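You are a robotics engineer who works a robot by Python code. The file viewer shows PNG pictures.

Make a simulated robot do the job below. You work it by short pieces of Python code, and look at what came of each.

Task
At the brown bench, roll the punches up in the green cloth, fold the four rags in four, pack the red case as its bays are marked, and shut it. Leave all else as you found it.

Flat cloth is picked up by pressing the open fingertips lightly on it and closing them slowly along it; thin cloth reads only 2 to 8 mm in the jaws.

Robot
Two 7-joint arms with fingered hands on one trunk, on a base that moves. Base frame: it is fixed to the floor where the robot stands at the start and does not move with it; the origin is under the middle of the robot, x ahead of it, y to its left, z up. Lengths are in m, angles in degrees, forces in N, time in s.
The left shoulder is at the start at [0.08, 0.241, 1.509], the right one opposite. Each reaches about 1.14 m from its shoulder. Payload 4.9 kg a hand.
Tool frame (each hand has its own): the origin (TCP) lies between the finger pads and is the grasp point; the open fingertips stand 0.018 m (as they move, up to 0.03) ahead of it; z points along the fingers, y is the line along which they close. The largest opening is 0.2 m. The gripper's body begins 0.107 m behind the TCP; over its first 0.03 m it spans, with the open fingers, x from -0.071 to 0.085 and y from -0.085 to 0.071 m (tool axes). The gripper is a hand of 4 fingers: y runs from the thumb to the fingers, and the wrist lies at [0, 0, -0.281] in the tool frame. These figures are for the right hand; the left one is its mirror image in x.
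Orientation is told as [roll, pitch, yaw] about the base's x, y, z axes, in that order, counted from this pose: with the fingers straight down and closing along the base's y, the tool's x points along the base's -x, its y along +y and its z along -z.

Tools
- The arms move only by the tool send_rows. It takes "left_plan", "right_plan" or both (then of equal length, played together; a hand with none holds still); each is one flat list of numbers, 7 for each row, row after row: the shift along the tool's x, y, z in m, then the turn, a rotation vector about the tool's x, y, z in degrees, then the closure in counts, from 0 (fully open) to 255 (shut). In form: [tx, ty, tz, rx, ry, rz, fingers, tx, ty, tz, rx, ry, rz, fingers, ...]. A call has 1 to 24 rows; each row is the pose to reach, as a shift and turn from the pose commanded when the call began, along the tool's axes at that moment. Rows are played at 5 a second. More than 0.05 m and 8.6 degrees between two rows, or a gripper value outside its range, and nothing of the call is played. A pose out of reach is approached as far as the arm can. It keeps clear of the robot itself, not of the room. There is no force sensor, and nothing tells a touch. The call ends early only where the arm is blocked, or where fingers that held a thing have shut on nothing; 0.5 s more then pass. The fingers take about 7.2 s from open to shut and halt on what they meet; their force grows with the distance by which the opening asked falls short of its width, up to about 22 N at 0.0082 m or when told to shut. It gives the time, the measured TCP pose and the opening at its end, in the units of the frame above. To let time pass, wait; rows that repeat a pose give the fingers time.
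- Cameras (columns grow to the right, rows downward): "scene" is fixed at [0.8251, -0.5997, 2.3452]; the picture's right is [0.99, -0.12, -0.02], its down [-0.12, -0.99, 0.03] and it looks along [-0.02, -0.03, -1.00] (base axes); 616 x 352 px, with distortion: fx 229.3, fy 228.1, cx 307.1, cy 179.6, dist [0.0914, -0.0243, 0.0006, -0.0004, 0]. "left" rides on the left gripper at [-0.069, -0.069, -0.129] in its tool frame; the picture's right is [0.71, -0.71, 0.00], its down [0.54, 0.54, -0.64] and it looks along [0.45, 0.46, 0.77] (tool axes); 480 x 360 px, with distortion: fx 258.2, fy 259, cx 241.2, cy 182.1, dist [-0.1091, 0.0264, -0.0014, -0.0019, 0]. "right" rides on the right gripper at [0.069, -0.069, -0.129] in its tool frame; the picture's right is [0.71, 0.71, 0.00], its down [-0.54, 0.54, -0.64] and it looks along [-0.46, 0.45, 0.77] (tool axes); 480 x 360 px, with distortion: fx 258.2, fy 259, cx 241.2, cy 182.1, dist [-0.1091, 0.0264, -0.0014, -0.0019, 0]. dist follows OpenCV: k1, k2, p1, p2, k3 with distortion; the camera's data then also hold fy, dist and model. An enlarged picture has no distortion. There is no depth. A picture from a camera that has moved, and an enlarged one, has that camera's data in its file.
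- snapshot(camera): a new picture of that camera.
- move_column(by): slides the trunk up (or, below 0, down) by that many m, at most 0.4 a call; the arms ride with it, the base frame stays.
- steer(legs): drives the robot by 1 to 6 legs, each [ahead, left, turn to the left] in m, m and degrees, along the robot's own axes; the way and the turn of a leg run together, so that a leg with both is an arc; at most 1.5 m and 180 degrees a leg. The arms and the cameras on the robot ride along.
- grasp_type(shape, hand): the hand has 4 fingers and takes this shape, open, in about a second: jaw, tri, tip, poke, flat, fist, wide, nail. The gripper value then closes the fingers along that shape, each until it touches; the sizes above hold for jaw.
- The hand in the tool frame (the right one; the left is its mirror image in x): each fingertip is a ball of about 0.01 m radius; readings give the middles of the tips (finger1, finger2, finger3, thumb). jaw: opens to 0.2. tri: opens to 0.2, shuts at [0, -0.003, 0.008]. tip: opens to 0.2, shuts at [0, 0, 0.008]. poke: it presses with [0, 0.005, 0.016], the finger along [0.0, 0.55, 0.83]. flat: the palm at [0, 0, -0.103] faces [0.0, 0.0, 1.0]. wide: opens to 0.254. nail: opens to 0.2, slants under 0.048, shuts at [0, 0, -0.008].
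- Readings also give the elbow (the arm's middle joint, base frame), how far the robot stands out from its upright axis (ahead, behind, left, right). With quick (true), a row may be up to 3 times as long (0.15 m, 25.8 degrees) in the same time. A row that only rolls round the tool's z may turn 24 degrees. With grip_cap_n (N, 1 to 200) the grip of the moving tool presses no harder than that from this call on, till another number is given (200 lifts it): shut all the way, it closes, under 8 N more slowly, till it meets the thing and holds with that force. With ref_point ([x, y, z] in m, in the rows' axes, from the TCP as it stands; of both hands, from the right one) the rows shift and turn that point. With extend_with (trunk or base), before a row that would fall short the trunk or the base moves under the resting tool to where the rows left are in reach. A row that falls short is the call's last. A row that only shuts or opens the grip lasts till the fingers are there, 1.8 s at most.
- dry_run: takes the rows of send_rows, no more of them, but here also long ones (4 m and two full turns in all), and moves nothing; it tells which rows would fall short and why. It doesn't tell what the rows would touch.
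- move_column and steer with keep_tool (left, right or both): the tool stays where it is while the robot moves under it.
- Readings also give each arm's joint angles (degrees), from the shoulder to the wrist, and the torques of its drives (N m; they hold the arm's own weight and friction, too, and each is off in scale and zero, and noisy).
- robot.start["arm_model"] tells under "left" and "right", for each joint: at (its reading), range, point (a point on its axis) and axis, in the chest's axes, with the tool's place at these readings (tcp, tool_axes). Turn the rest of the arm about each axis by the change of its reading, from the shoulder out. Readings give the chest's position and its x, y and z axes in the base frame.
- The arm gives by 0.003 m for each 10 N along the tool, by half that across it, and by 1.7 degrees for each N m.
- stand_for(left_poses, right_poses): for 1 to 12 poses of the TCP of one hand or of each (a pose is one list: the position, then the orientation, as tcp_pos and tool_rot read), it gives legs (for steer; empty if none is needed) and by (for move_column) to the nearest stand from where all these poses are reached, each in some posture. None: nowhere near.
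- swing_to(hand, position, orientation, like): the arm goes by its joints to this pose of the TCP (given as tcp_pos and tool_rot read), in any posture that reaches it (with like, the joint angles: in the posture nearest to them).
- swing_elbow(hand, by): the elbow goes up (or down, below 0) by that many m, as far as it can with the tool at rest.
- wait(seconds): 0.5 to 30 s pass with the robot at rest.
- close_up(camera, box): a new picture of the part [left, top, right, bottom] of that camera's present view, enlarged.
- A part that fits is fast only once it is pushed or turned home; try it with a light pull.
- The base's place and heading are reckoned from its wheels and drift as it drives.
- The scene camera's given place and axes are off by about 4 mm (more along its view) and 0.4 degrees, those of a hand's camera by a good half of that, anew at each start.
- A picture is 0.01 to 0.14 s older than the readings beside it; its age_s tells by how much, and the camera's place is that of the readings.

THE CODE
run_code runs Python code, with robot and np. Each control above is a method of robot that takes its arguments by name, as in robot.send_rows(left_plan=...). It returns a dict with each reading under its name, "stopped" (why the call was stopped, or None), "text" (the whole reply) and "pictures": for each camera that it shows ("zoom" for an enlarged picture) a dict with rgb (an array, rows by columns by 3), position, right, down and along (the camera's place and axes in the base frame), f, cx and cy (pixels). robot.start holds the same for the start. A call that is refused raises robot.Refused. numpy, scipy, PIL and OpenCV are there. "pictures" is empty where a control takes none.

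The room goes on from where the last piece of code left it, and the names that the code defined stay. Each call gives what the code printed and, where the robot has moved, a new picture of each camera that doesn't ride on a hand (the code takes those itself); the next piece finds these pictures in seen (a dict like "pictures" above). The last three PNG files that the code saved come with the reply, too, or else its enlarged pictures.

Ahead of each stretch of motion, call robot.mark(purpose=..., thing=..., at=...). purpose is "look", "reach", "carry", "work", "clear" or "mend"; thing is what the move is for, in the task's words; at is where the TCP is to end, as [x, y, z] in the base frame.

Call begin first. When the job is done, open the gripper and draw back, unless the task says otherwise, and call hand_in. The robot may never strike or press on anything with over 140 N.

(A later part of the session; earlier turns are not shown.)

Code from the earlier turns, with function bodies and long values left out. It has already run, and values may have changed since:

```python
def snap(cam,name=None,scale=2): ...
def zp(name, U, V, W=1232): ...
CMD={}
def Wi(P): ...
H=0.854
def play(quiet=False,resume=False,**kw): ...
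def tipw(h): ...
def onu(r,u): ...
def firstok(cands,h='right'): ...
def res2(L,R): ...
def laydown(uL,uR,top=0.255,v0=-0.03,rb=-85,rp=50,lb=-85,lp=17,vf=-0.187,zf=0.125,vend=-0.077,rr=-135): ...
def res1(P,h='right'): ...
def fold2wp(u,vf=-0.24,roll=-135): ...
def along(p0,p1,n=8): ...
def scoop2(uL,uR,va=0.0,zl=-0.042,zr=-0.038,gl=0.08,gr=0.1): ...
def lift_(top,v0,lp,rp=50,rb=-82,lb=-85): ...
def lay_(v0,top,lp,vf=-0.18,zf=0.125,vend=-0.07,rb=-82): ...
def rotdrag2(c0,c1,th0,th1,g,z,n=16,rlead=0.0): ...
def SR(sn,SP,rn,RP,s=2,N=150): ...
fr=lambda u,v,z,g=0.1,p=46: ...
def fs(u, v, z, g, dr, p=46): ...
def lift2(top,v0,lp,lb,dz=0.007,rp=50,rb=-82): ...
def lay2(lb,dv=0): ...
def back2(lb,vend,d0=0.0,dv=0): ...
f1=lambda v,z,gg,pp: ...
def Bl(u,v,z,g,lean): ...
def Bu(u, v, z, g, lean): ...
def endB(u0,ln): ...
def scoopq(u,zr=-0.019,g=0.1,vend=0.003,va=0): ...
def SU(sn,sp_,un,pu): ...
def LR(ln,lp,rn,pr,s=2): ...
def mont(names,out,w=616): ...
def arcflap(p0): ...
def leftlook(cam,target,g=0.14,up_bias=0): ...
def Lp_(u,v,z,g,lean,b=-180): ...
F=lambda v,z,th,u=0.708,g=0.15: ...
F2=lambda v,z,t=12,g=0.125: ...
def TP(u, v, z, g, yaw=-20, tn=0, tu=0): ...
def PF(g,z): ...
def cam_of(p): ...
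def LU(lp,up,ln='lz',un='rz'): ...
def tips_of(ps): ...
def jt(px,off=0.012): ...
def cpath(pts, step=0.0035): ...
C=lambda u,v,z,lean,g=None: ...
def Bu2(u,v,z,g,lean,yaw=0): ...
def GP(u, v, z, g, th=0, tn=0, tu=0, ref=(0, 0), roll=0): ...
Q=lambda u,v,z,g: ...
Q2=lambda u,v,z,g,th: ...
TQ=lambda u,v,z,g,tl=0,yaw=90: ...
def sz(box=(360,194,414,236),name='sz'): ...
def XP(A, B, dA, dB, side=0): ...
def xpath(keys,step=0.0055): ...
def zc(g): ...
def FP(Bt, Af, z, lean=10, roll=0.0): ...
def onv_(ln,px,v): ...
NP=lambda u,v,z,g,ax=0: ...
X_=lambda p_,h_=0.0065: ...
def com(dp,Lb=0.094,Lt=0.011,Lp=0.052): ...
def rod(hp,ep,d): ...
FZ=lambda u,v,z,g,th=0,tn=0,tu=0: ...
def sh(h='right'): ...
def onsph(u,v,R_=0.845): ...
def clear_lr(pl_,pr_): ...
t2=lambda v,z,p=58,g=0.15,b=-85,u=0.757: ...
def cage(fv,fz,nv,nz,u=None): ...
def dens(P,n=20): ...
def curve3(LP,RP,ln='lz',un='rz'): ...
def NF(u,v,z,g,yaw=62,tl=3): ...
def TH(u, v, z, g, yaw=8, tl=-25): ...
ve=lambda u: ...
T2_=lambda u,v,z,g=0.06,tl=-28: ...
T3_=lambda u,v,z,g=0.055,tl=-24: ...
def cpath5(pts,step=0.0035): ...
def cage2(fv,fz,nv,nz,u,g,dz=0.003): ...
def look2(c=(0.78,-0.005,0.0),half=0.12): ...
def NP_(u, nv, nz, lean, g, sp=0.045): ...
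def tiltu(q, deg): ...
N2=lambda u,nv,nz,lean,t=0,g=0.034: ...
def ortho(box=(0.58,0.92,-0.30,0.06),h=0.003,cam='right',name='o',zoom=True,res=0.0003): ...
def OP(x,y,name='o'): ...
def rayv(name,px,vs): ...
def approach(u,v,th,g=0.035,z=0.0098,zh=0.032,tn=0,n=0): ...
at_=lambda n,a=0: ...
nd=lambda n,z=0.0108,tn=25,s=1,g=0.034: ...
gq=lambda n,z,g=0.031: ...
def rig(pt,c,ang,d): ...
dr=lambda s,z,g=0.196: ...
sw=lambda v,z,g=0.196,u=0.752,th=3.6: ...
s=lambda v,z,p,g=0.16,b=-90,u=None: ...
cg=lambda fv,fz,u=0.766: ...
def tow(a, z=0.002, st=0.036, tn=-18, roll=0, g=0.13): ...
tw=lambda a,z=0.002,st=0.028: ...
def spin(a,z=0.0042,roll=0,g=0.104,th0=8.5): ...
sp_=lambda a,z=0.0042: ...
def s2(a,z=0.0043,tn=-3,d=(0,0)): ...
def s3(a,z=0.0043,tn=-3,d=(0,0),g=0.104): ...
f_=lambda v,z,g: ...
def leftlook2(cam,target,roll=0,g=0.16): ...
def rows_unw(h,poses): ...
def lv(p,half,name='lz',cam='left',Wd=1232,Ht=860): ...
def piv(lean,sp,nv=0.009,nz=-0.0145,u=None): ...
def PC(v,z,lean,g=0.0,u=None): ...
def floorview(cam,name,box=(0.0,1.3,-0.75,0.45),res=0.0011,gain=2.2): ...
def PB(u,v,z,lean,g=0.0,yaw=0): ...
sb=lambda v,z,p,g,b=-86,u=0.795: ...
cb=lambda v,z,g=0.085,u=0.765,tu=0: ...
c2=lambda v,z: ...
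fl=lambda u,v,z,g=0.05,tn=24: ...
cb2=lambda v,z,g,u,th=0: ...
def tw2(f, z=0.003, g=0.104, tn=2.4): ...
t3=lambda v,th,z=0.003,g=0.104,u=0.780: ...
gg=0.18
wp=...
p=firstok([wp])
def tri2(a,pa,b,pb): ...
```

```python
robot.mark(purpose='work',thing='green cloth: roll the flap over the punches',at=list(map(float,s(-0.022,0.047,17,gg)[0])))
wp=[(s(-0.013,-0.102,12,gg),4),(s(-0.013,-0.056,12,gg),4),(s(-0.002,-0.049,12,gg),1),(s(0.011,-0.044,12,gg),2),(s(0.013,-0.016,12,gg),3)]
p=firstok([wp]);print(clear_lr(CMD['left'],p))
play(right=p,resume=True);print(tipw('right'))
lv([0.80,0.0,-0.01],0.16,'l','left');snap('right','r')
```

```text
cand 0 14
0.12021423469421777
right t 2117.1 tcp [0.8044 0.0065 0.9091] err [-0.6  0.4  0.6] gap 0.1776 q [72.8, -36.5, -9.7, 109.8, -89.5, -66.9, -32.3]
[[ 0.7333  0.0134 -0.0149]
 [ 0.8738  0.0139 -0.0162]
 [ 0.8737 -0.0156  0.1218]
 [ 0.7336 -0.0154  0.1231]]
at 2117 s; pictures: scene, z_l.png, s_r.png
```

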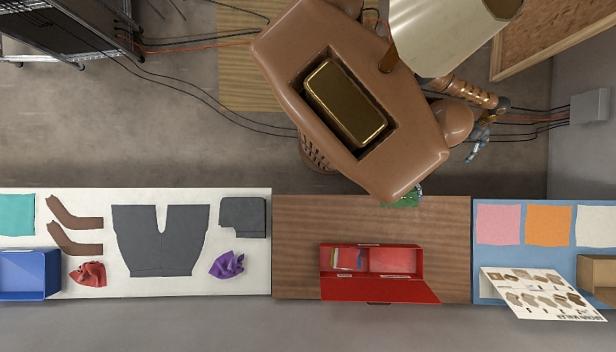

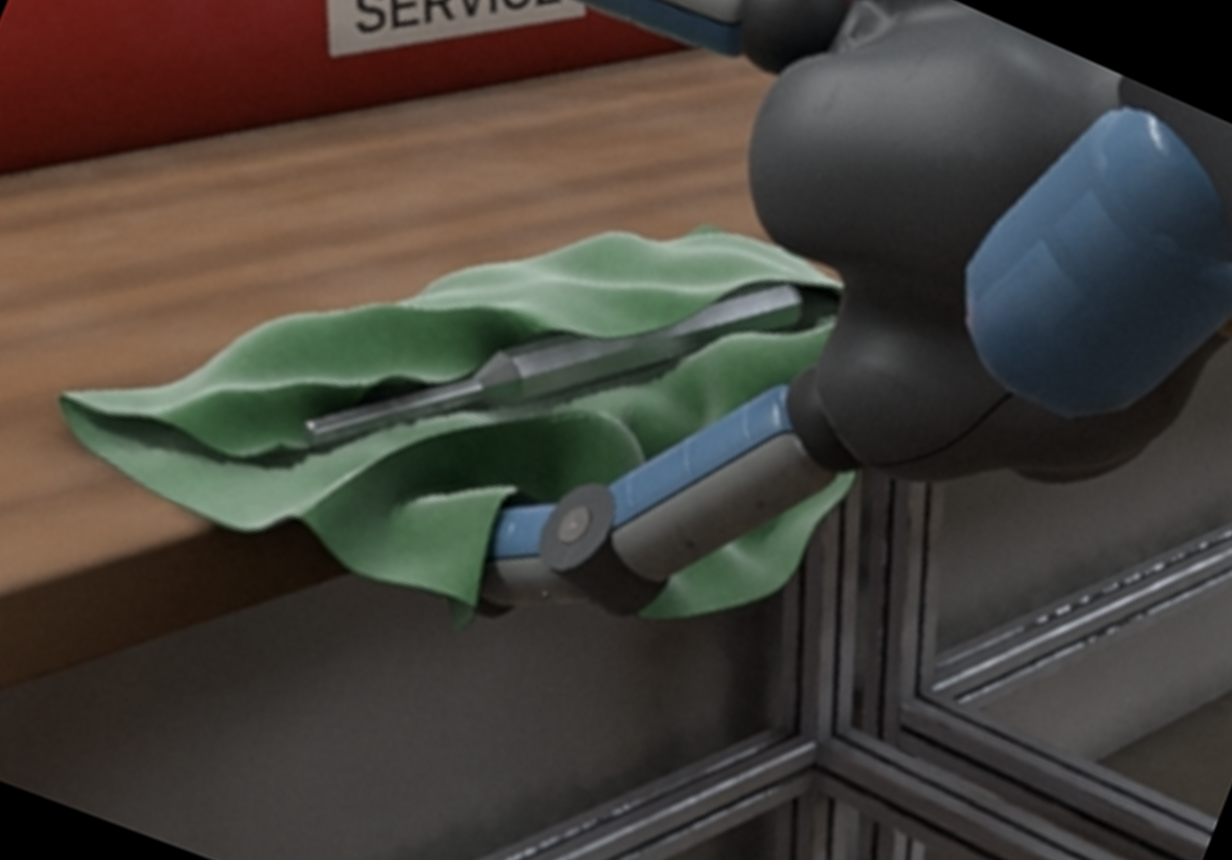

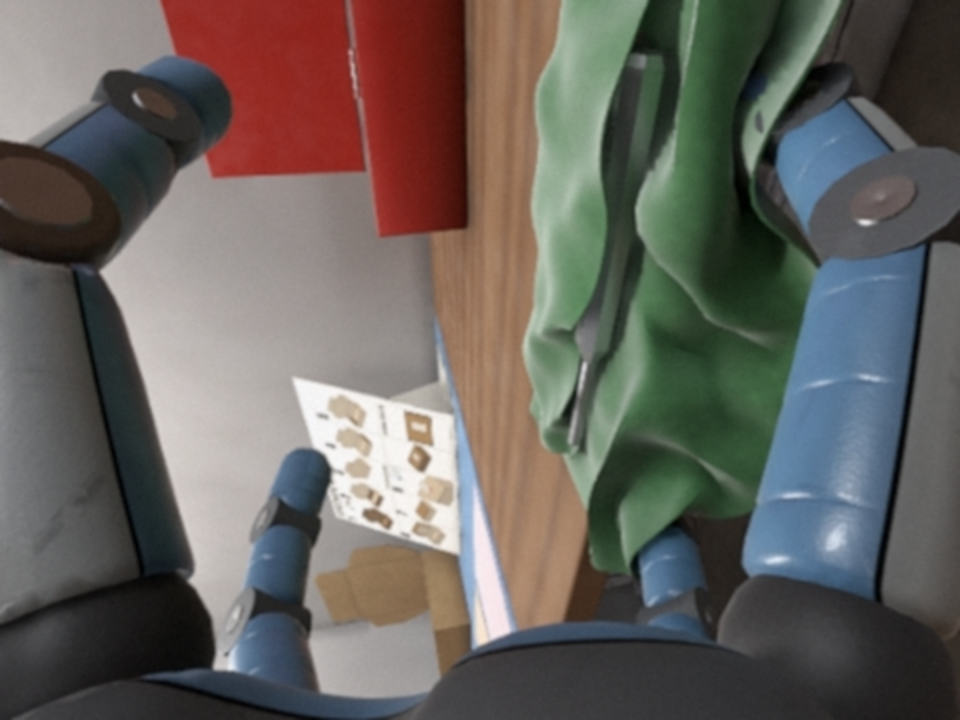

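```python
wp=[(s(0.020,0.004,12,gg),2),(s(0.019,0.026,13,gg),2),(s(0.008,0.045,14,gg),2)]
p=firstok([wp]);print(clear_lr(CMD['left'],p))
play(right=p,resume=True);print(tipw('right'))
lv([0.80,0.0,0.02],0.16,'l','left');snap('right','r')
```

```text
cand 0 6
0.11753910720404359
right t 2118.8 tcp [ 0.804  -0.0015  0.9699] err [-1.  -0.1  0.7] gap 0.1776 q [75.7, -39.2, -10.1, 121.0, -84.6, -64.5, -42.9]
[[ 0.7331  0.0078  0.046 ]
 [ 0.8736  0.0082  0.0451]
 [ 0.8732 -0.0258  0.182 ]
 [ 0.7331 -0.0256  0.183 ]]
at 2119 s; pictures: scene, z_l.png, s_r.png
```

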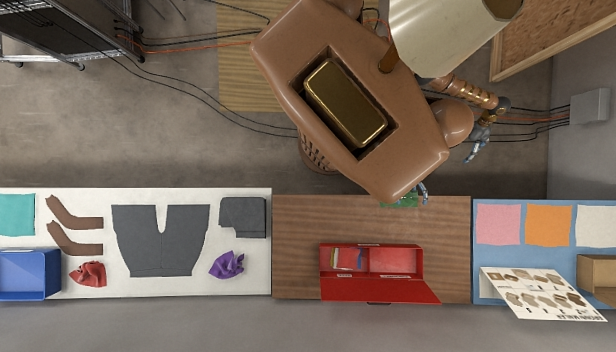

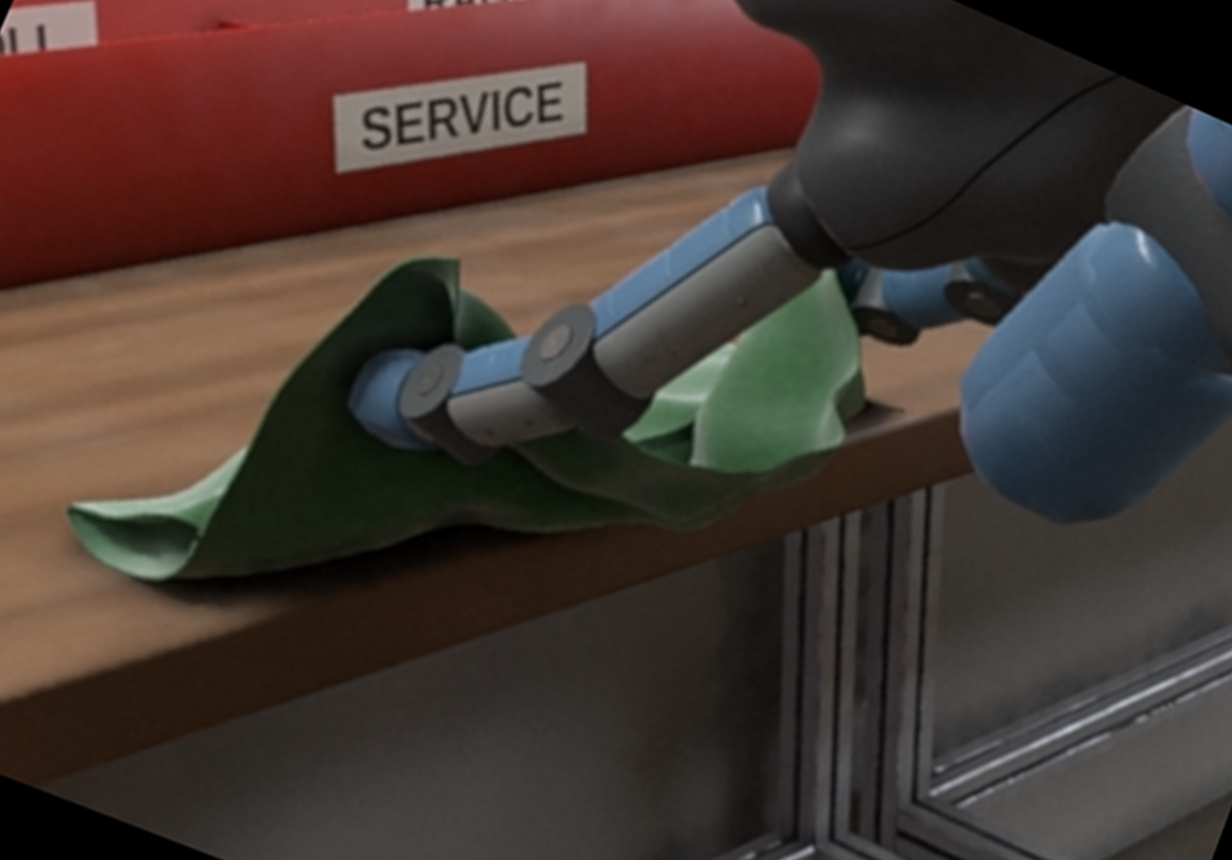

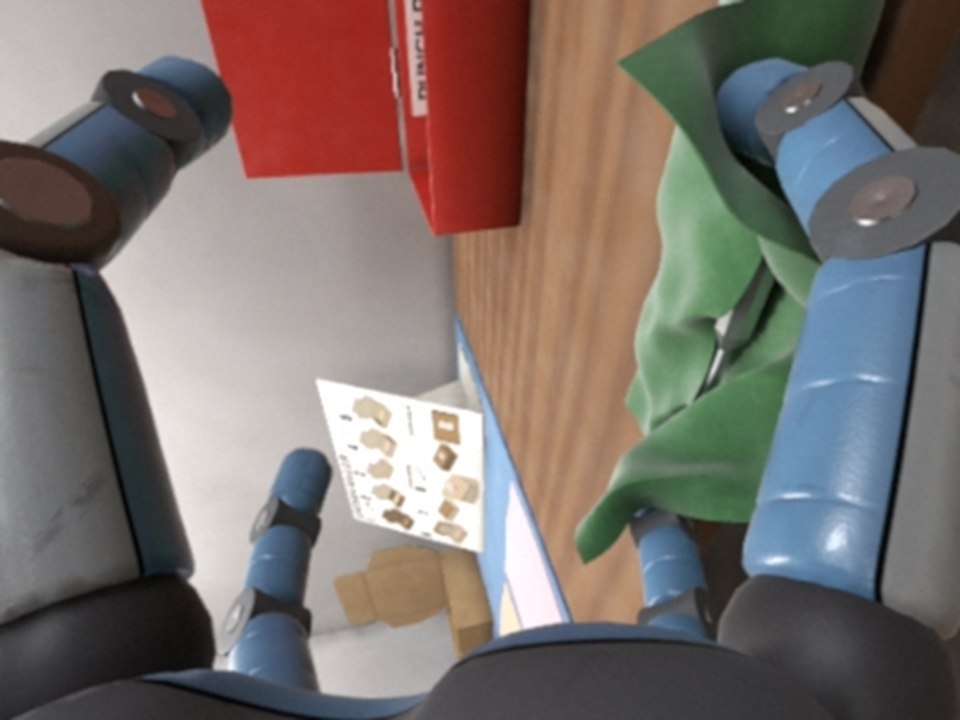

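```python
wp=[(s(-0.008,0.050,15,0.186),2),(s(-0.026,0.048,18,0.193),2),(s(-0.043,0.040,21,0.20),2)]
p=firstok([wp]);print(clear_lr(CMD['left'],p))
play(right=p,resume=True);print(tipw('right'))
lv([0.80,-0.01,0.02],0.16,'l','left');snap('right','r')
```

```text
cand 0 6
0.12282190212447788
right t 2120.5 tcp [ 0.8048 -0.0638  0.9696] err [-0.3 -0.5  0.4] gap 0.198 q [77.5, -35.4, -2.8, 124.4, -67.9, -59.4, -56.6]
[[ 0.7269 -0.0434  0.0405]
 [ 0.8824 -0.0438  0.04  ]
 [ 0.8826 -0.0989  0.1862]
 [ 0.7263 -0.0984  0.1853]]
at 2122 s; pictures: scene, z_l.png, s_r.png
```

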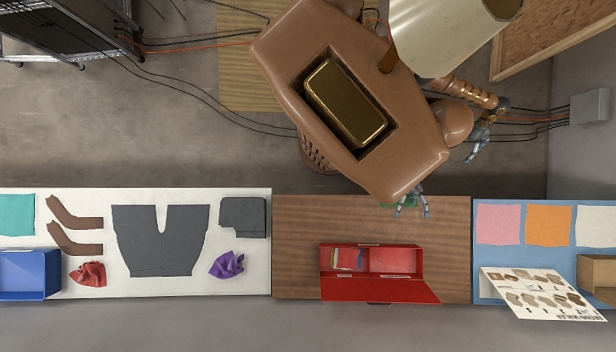

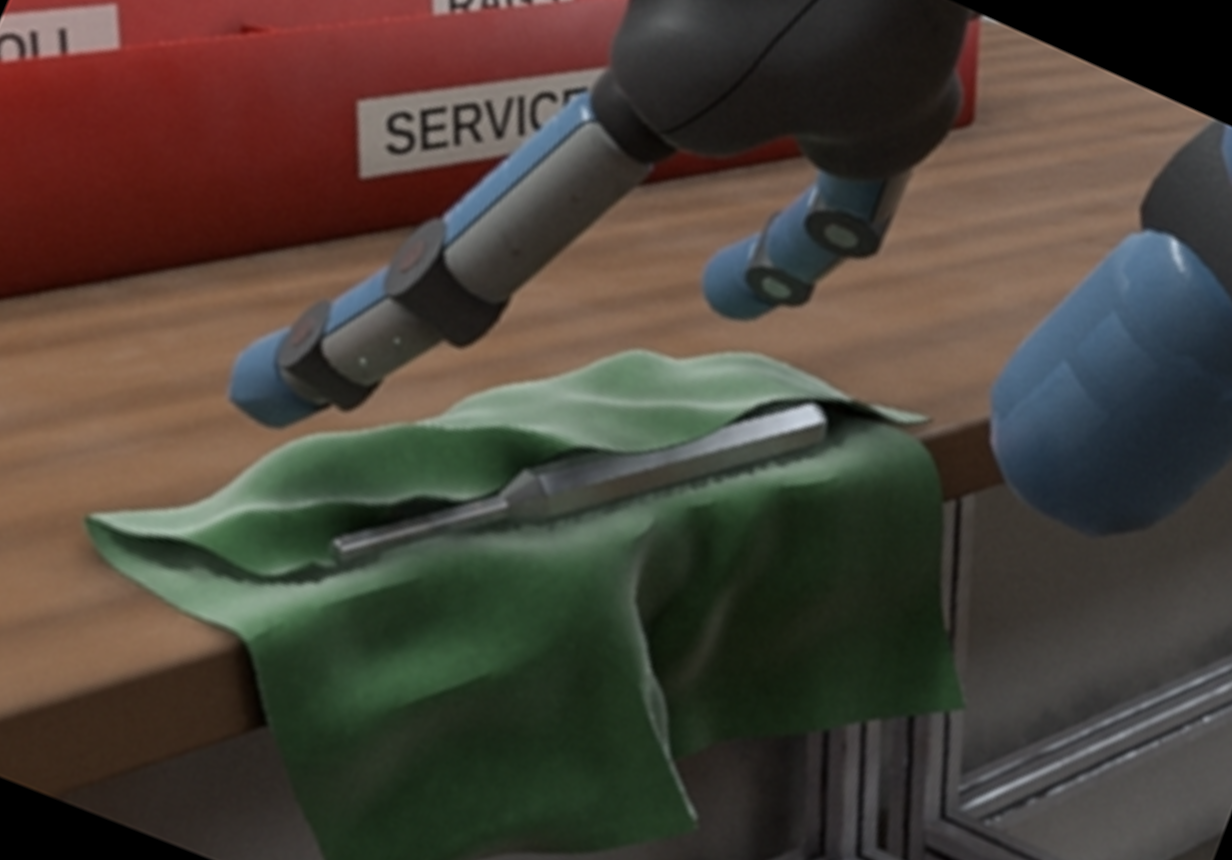

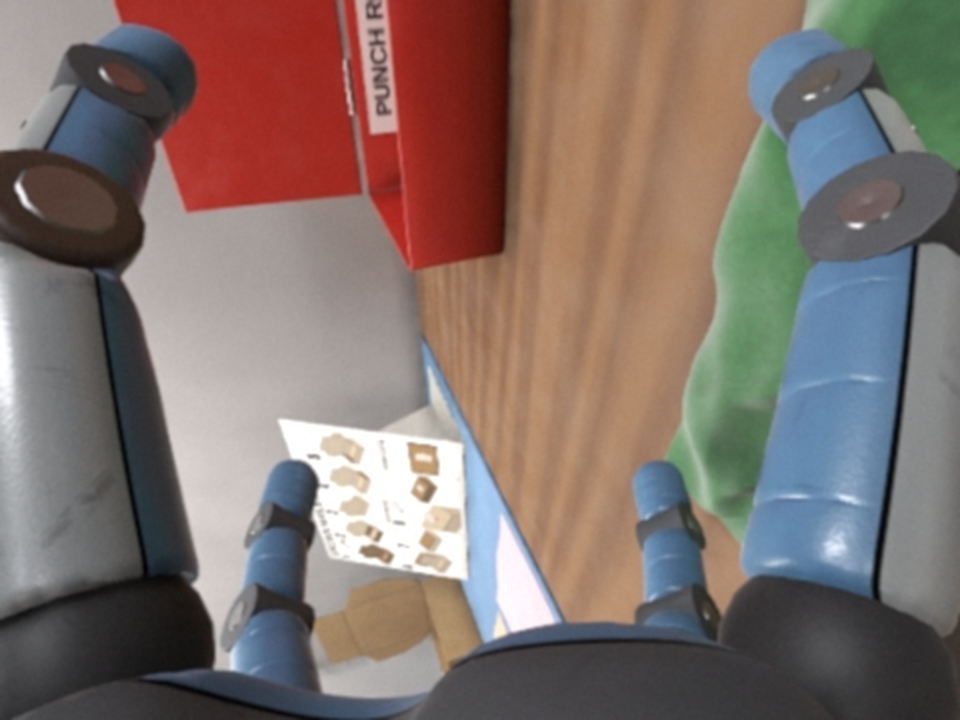

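```python
U0=0.800
robot.mark(purpose='mend',thing='hanging flap of the green cloth',at=list(map(float,s(0.013,-0.016,12,0.135)[0])))
wp=[(s(0.015,0.04,18,0.188),3),(s(0.07,0.0,14,0.176),3),(s(0.075,-0.07,12,0.164),3),(s(0.045,-0.095,12,0.16),2),(s(-0.013,-0.094,12,0.16),4),(s(-0.013,-0.056,12,0.138),5),(s(-0.002,-0.049,12,0.135),1),(s(0.011,-0.044,12,0.135),2),(s(0.013,-0.016,12,0.135),3),(s(0.019,0.004,12,0.135),2),(s(0.017,0.024,13,0.135),2)]
p=firstok([wp]);print(clear_lr(CMD['left'],p),min(tips_of(q)[2,2] for q in p))
play(right=p,resume=True);print(tipw('right'))
lv([0.80,0.0,0.01],0.16,'l','left');snap('right','r')
```

```text
cand 0 30
0.12030600494935462 0.028806209464960375
right t 2128.6 tcp [0.7995 0.0125 0.9332] err [-0.5 -0.   0.3] gap 0.1356 q [76.0, -39.0, -11.2, 114.9, -88.8, -64.8, -35.9]
[[ 0.745   0.0154  0.0251]
 [ 0.8545  0.0171  0.0247]
 [ 0.8537 -0.0087  0.1307]
 [ 0.7451 -0.0079  0.1308]]
at 2129 s; pictures: scene, z_l.png, s_r.png
```

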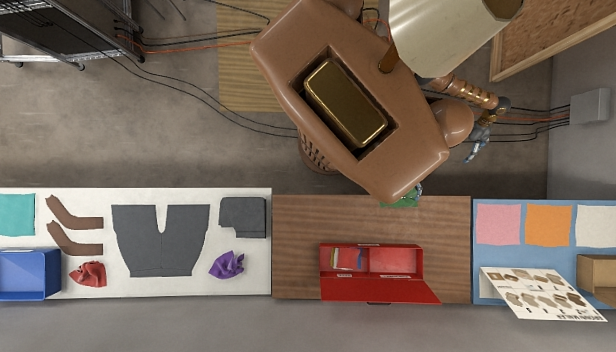

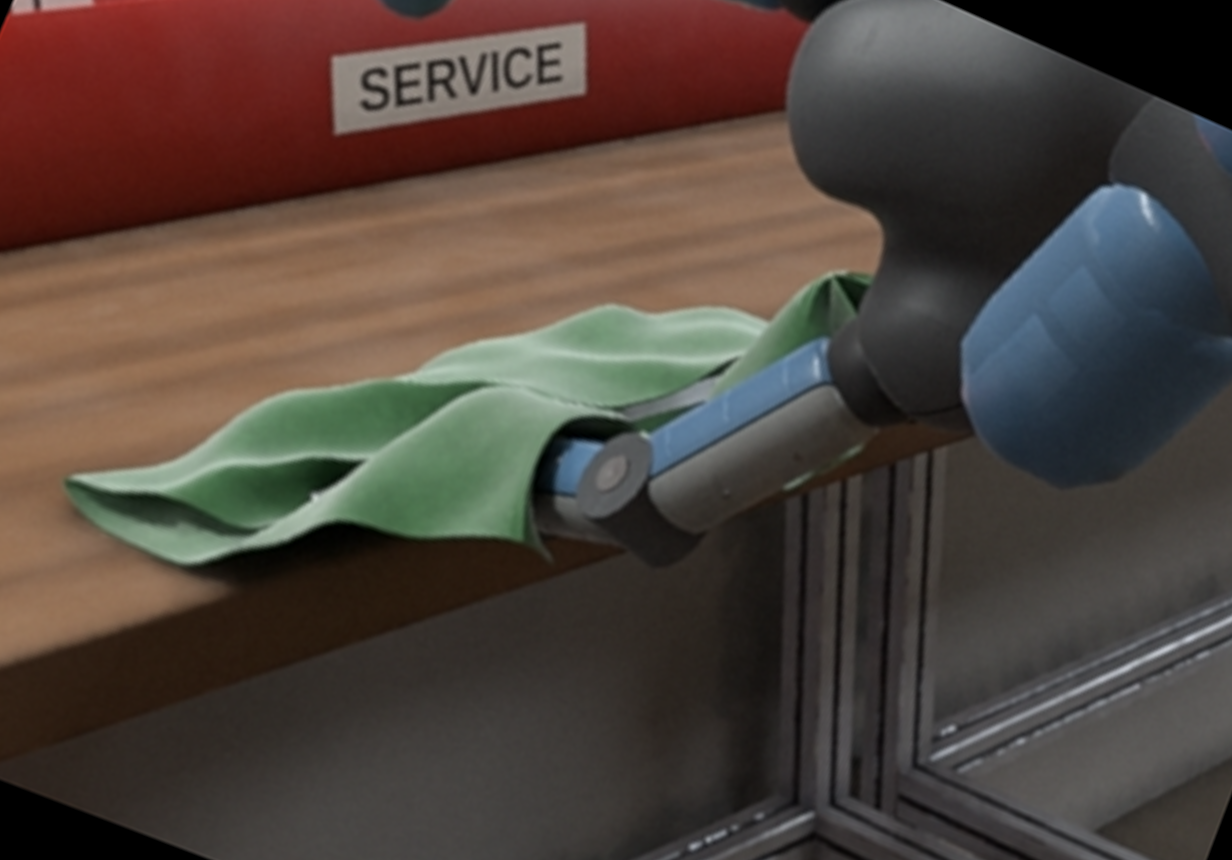

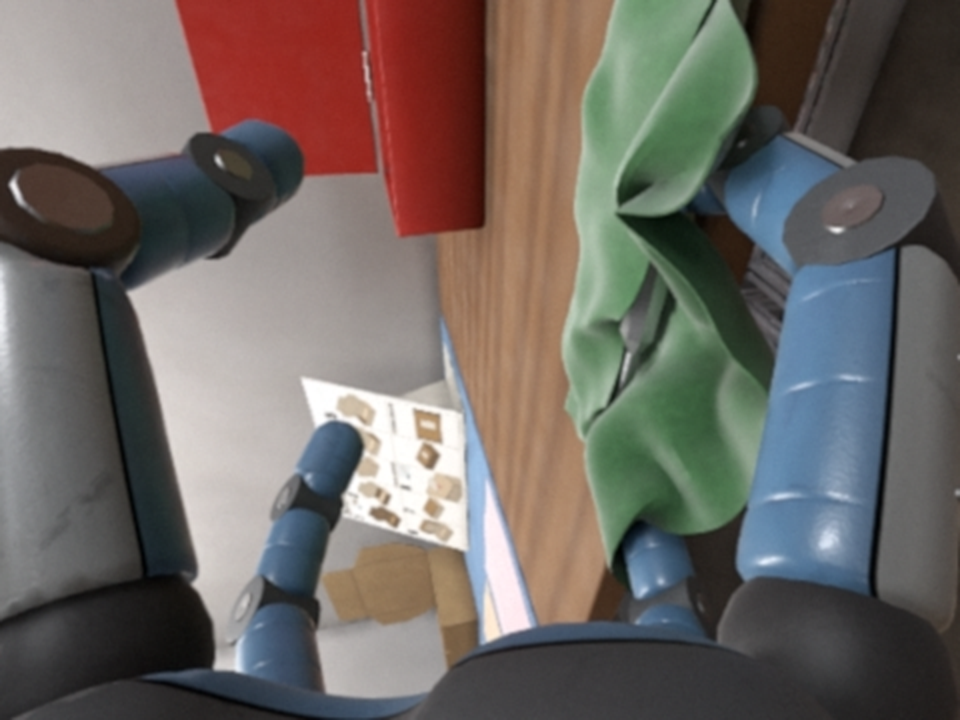

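```python
wp=[(s(0.005,0.034,17,0.135),2),(s(-0.010,0.040,24,0.135),2)]
p=firstok([wp]);print(clear_lr(CMD['left'],p))
play(right=p,resume=True);print(tipw('right'))
lv([0.80,0.0,0.02],0.16,'l','left');snap('right','r')
```

```text
cand 0 4
0.12421264715343047
right t 2130.2 tcp [ 0.8001 -0.0252  0.9472] err [ 0.  -0.4  0.2] gap 0.1356 q [78.8, -38.3, -6.7, 124.3, -68.8, -60.2, -54.5]
[[ 0.7455 -0.0124  0.0406]
 [ 0.855  -0.0107  0.0404]
 [ 0.8542 -0.0555  0.1399]
 [ 0.7457 -0.0547  0.1402]]
at 2130 s; pictures: scene, z_l.png, s_r.png
```

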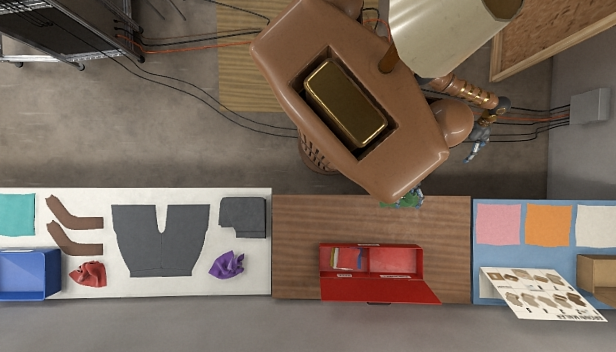

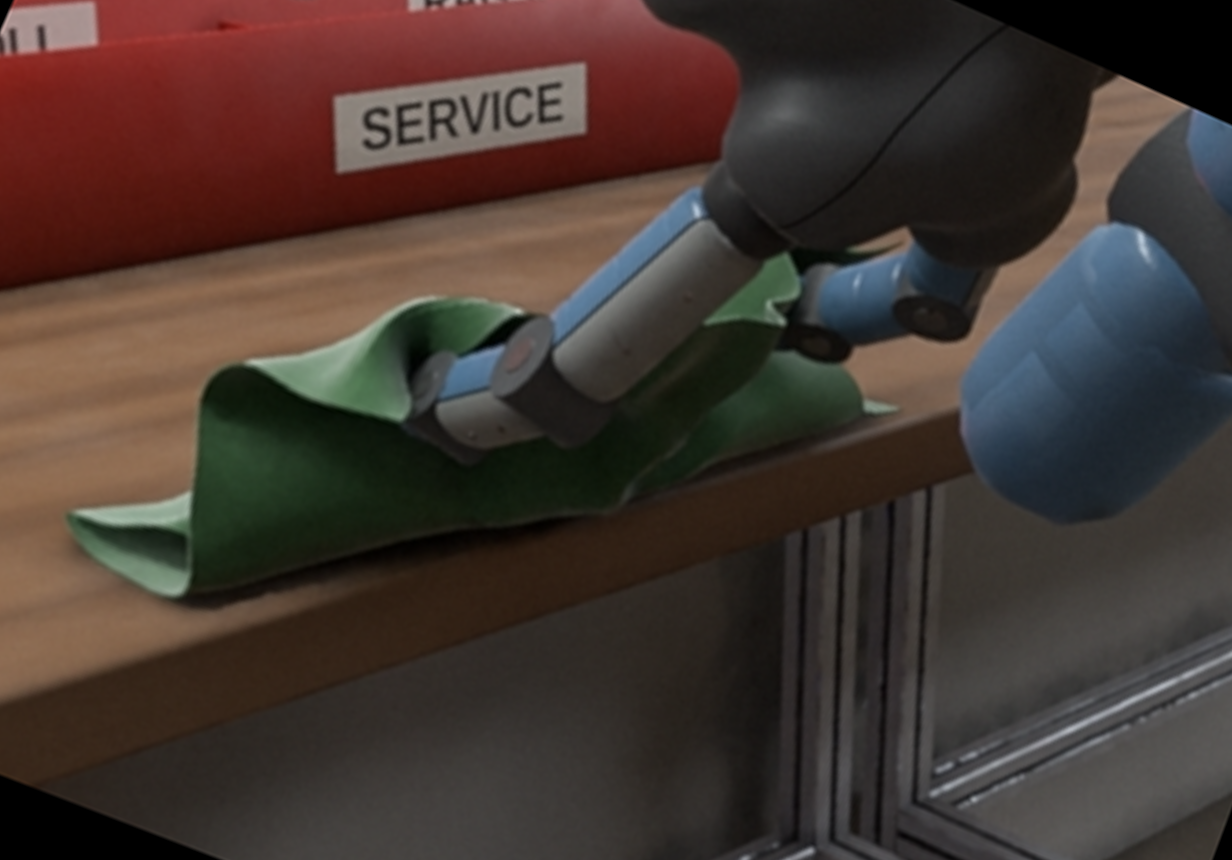

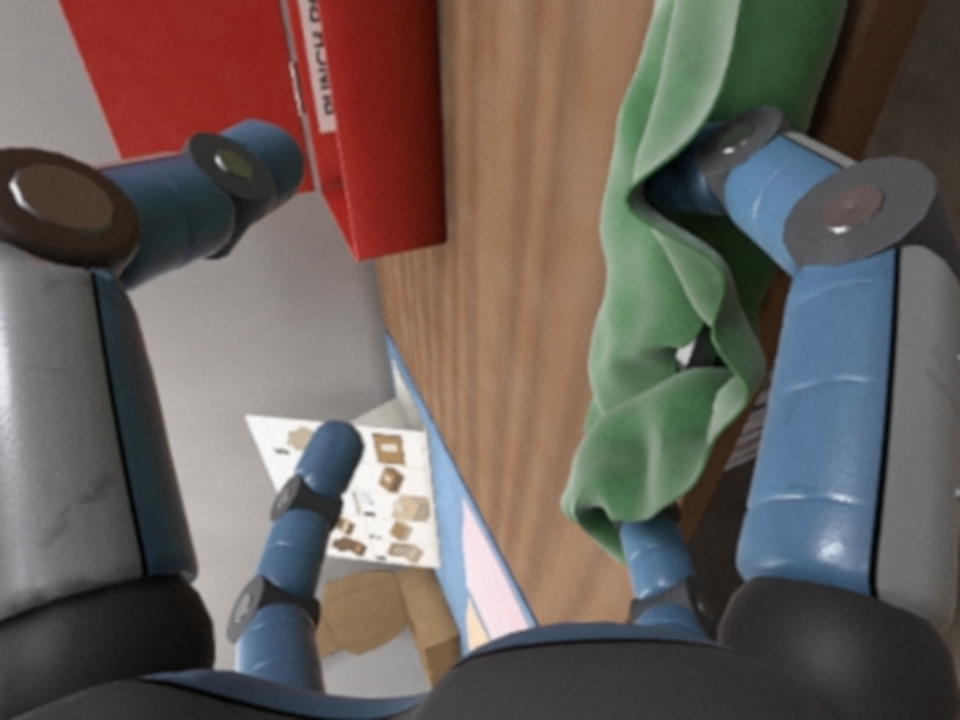

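```python
wp=[(s(-0.028,0.044,29,0.14),2),(s(-0.047,0.042,33,0.147),2),(s(-0.064,0.036,36,0.154),2)]
p=firstok([wp]);print(clear_lr(CMD['left'],p))
play(right=p,resume=True);print(tipw('right'))
lv([0.80,-0.03,0.02],0.16,'l','left');snap('right','r')
```

```text
cand 0 6
0.1494029422385223
right t 2132.1 tcp [ 0.7993 -0.0938  0.9452] err [-0.8 -0.2  1. ] gap 0.1521 q [79.4, -31.0, 4.3, 127.8, -41.6, -63.1, -77.0]
[[ 0.7372 -0.0647  0.0363]
 [ 0.8598 -0.0649  0.0363]
 [ 0.8597 -0.1362  0.136 ]
 [ 0.7385 -0.1363  0.1362]]
at 2132 s; pictures: scene, z_l.png, s_r.png
```

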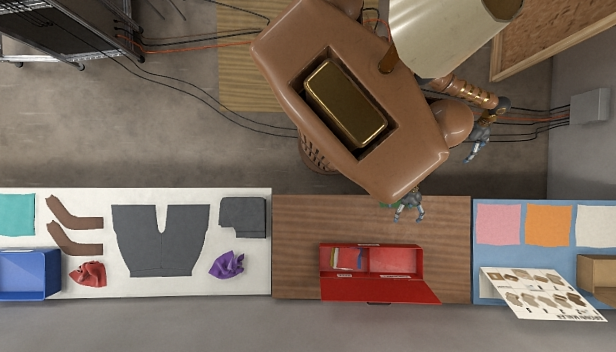

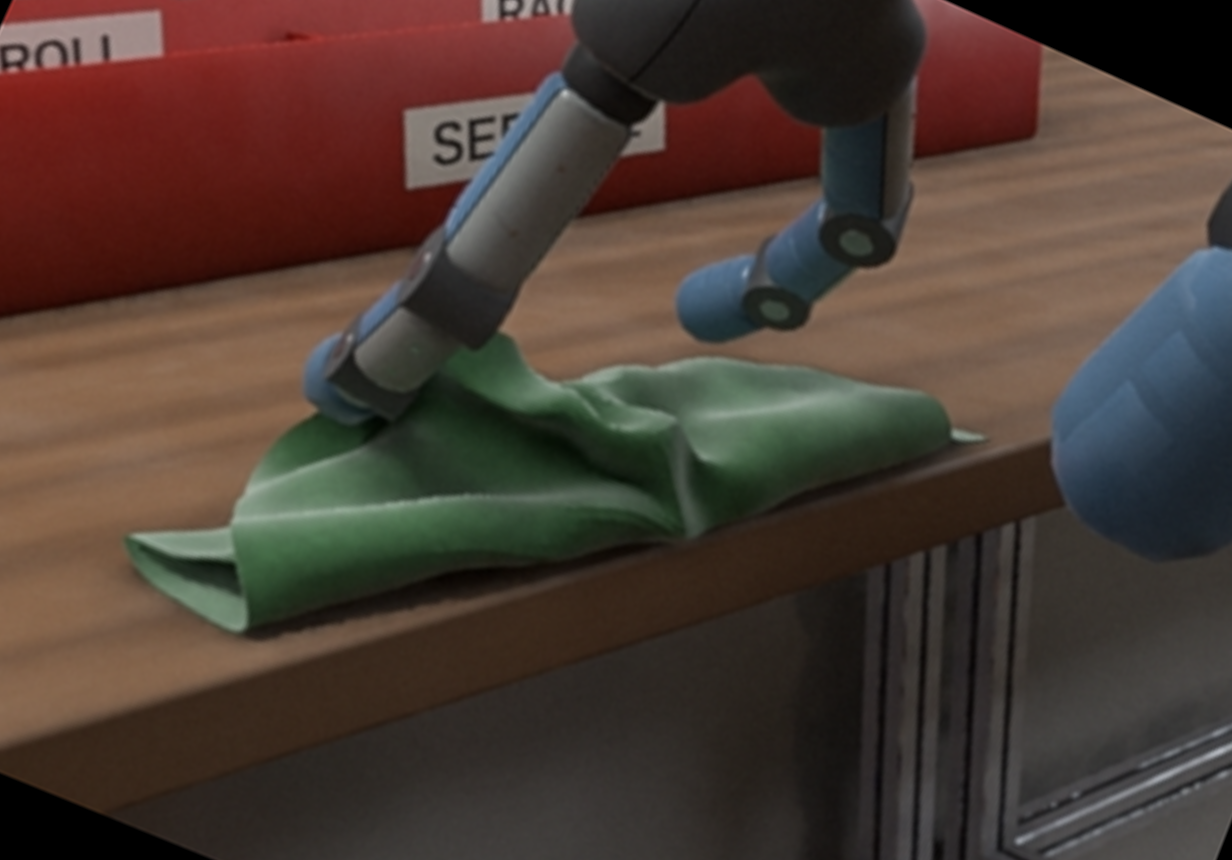

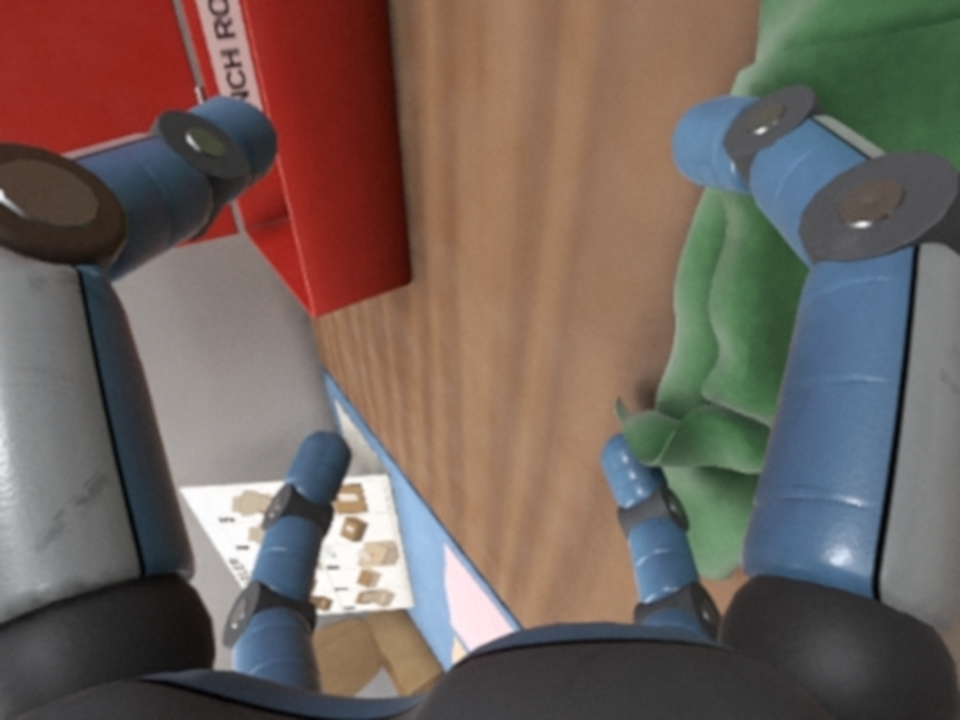

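```python
q=GP(0.79,-0.05,0.085,0.13,0,14)
wp=[(s(-0.078,0.030,38,0.168),3),(s(-0.092,0.028,40,0.18),2),(s(-0.085,0.06,46,0.17),2),(q,7)]
p=firstok([wp]);print(clear_lr(CMD['left'],p))
play(right=p,resume=True);print(tipw('right'))
lv([0.80,-0.04,0.01],0.14,'l','left');ortho((0.66,0.96,-0.14,0.06),0.012,'right','o')
```

```text
cand 0 14
0.20996753273672475
right t 2135.4 tcp [ 0.7894 -0.0476  0.9471] err [-0.5  0.5  0.3] gap 0.1314 q [83.5, -16.4, 16.6, 133.3, -3.0, -105.3, -102.7]
[[ 0.7363  0.002   0.0718]
 [ 0.8417  0.0029  0.0725]
 [ 0.8432 -0.101   0.0983]
 [ 0.7344 -0.1029  0.0987]]
at 2135 s; pictures: scene, z_l.png, z_o.png
```

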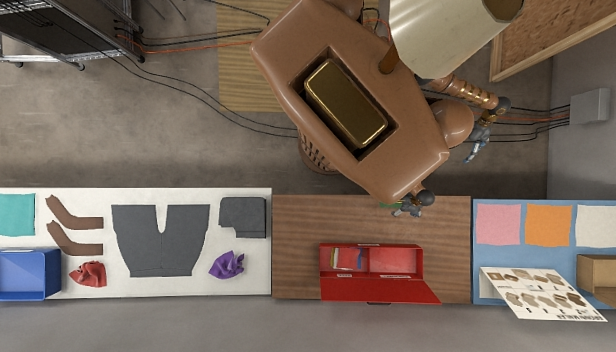

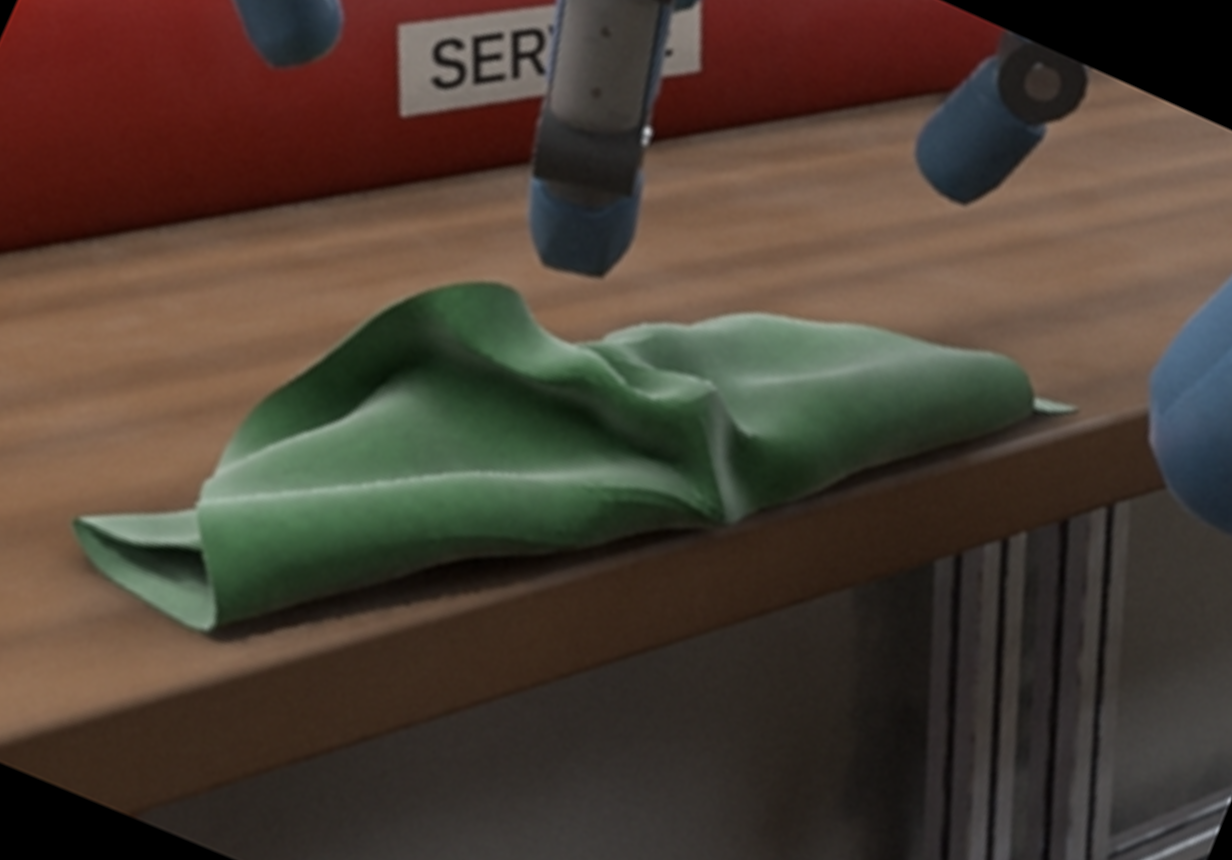

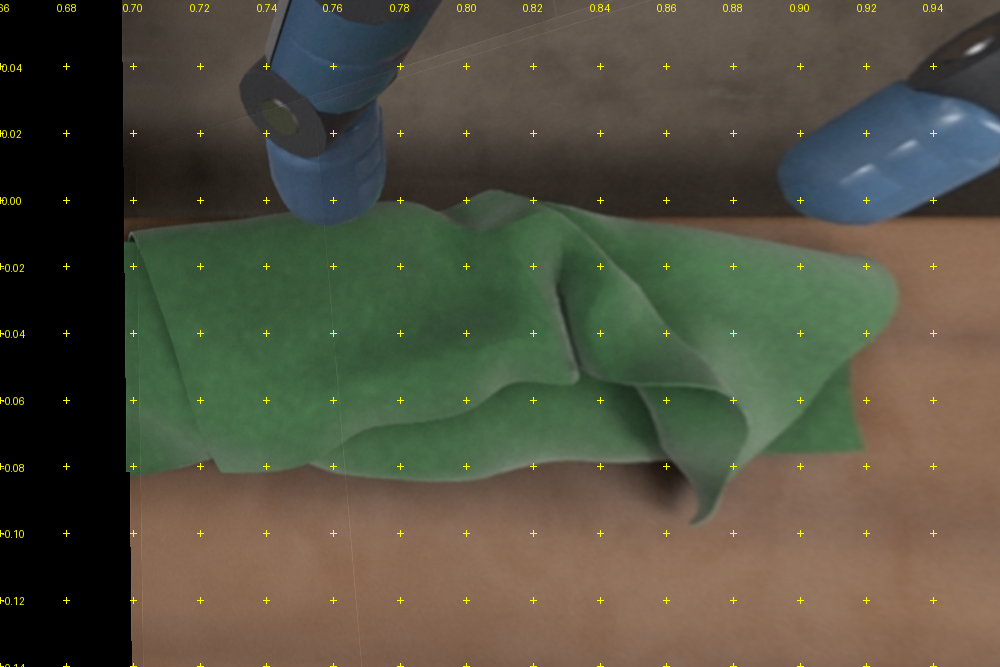

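```python
sm=lambda u,v,z,g,tu:GP(u,v,z,g,0,18,tu,(0,1),0)
a0=sm(0.832,-0.030,0.0212,0.092,3.3);a1=sm(0.840,-0.045,0.0198,0.13,4.0);a2=sm(0.843,-0.060,0.0183,0.168,4.5)
for a in (a0,a1,a2):print(tips_of(a).round(4).tolist())
robot.mark(purpose='work',thing='green cloth: smooth the outer flap',at=list(map(float,a2[0])))
p=firstok([[(sm(0.834,-0.022,0.048,0.092,3.3),7),(sm(0.833,-0.027,0.03,0.092,3.3),2),(a0,2),(a1,7),(a2,7)]])
play(right=p,resume=True,grip_cap_n=12);print(tipw('right'))
lv([0.82,-0.04,0.01],0.14,'l','left');ortho((0.66,0.96,-0.14,0.06),0.012,'right','o')
```

```text
[[0.7928, -0.03, 0.0235], [0.8712, -0.03, 0.0189], [0.8726, -0.1046, 0.0432], [0.7942, -0.1046, 0.0477]]
[[0.7874, -0.045, 0.0235], [0.8926, -0.045, 0.0161], [0.8948, -0.1452, 0.0486], [0.7897, -0.1452, 0.056]]
[[0.7771, -0.06, 0.0235], [0.9089, -0.06, 0.0131], [0.9121, -0.1858, 0.0538], [0.7803, -0.1858, 0.0642]]
cand 0 25
right t 2141.5 tcp [ 0.8442 -0.1203  0.9006] err [-1.   0.2  0.3] gap 0.1644 q [81.3, -6.5, 15.1, 117.5, -12.5, -98.8, -102.5]
[[ 0.7768 -0.0604  0.0228]
 [ 0.9083 -0.0593  0.0138]
 [ 0.9103 -0.1858  0.0526]
 [ 0.7789 -0.1866  0.0637]]
at 2142 s; pictures: scene, z_l.png, z_o.png
```

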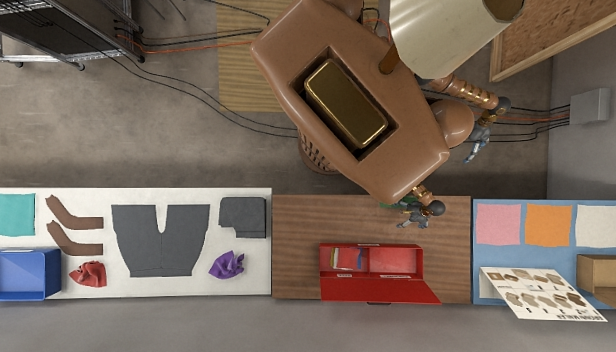

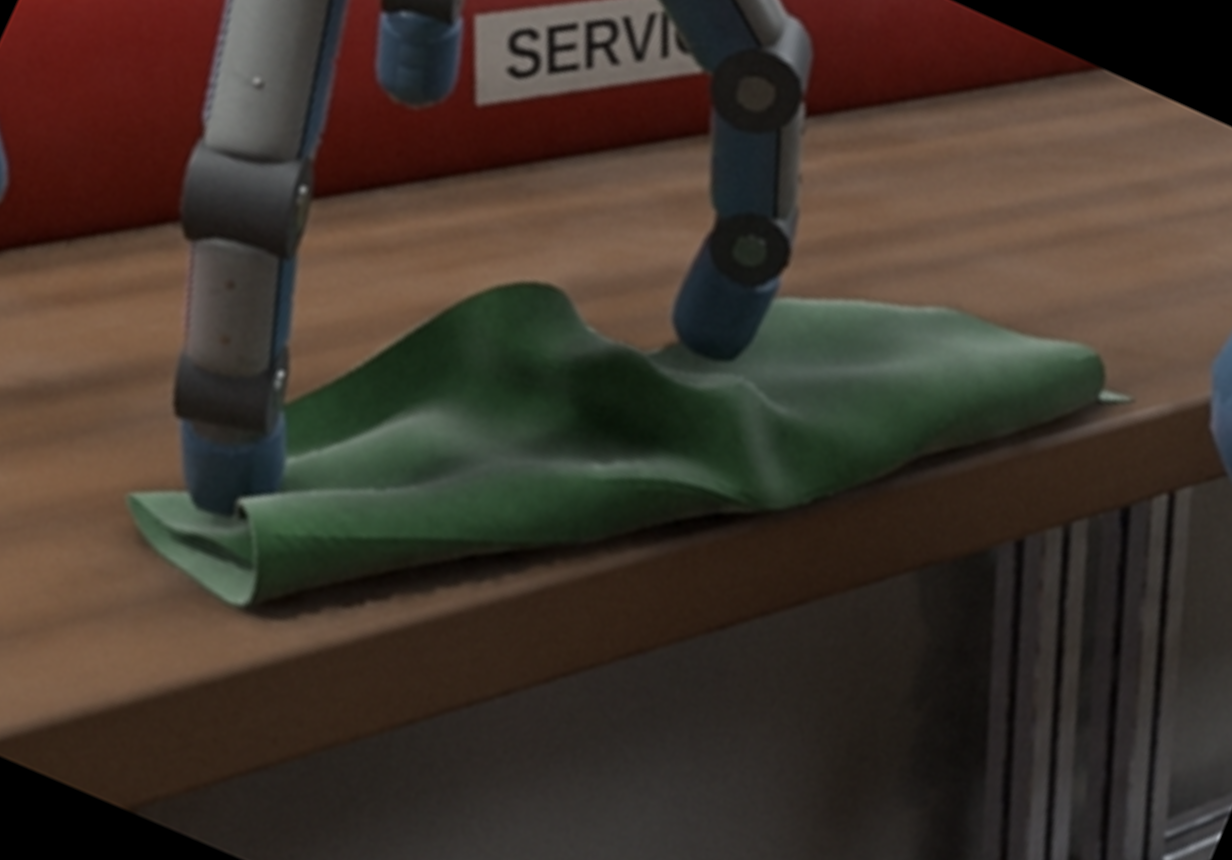

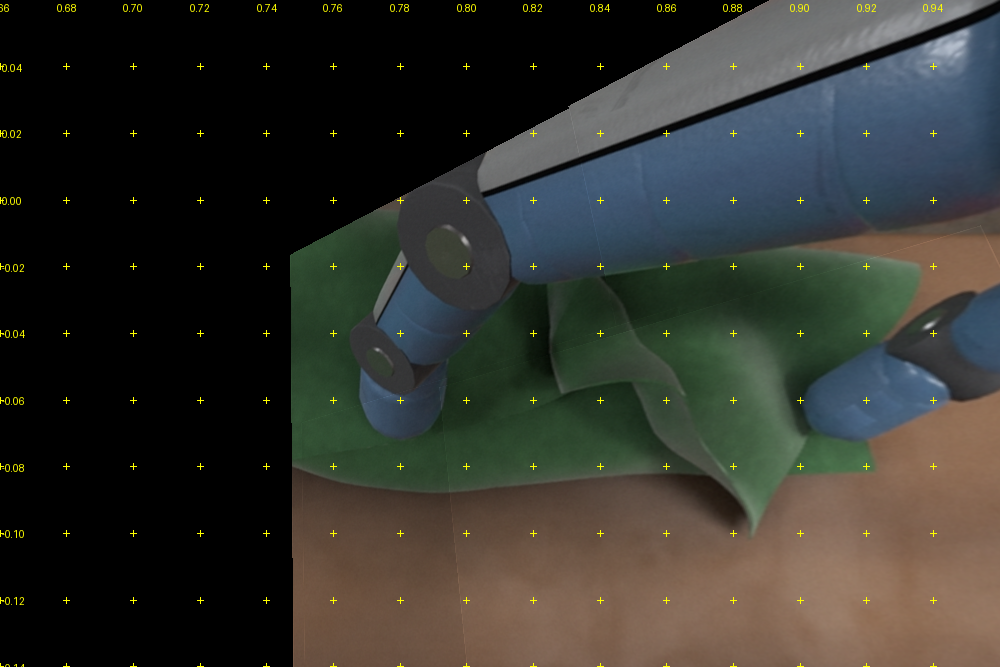

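```python
def two(L,R,tn=18):
    # near pair put on the points L and R (u,v,z)
    L=np.array(L,float);R=np.array(R,float);d=R-L;sp=np.linalg.norm(d);m=(L+R)/2
    return GP(m[0],m[1],m[2],2*(sp/np.sqrt(2)-0.0095),np.degrees(np.arctan2(d[1],d[0])),tn,np.degrees(np.arcsin(-d[2]/sp)),(0,1),0)
a0=two((0.790,-0.043,0.0218),(0.881,-0.071,0.0095));a1=two((0.782,-0.058,0.0218),(0.918,-0.083,0.007))
for a in (a0,a1):print(tips_of(a).round(4).tolist())
robot.mark(purpose='work',thing='green cloth: smooth the outer flap',at=list(map(float,a1[0])))
p=firstok([[(two((0.779,-0.055,0.042),(0.907,-0.055,0.036)),2),(two((0.790,-0.040,0.052),(0.884,-0.062,0.046)),9),(two((0.790,-0.043,0.035),(0.882,-0.070,0.024)),2),(a0,2),(a1,12)]])
play(right=p,resume=True,grip_cap_n=12);print(tipw('right'))
lv([0.82,-0.04,0.01],0.14,'l','left');ortho((0.66,0.96,-0.14,0.06),0.012,'right','o')
```

```text
[[0.79, -0.043, 0.0218], [0.881, -0.071, 0.0095], [0.8578, -0.1594, 0.0389], [0.7668, -0.1314, 0.0512]]
[[0.782, -0.058, 0.0218], [0.918, -0.083, 0.007], [0.8986, -0.2139, 0.0497], [0.7626, -0.1889, 0.0645]]
cand 0 27
right t 2147.8 tcp [ 0.8404 -0.1339  0.8981] err [-1.1 -0.1  0.8] gap 0.1779 q [80.7, -2.9, 16.1, 113.5, -16.3, -102.0, -94.2]
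[[ 0.7802 -0.0562  0.022 ]
 [ 0.9168 -0.0833  0.0072]
 [ 0.8974 -0.2146  0.0502]
 [ 0.761  -0.1889  0.0649]]
at 2148 s; pictures: scene, z_l.png, z_o.png
```

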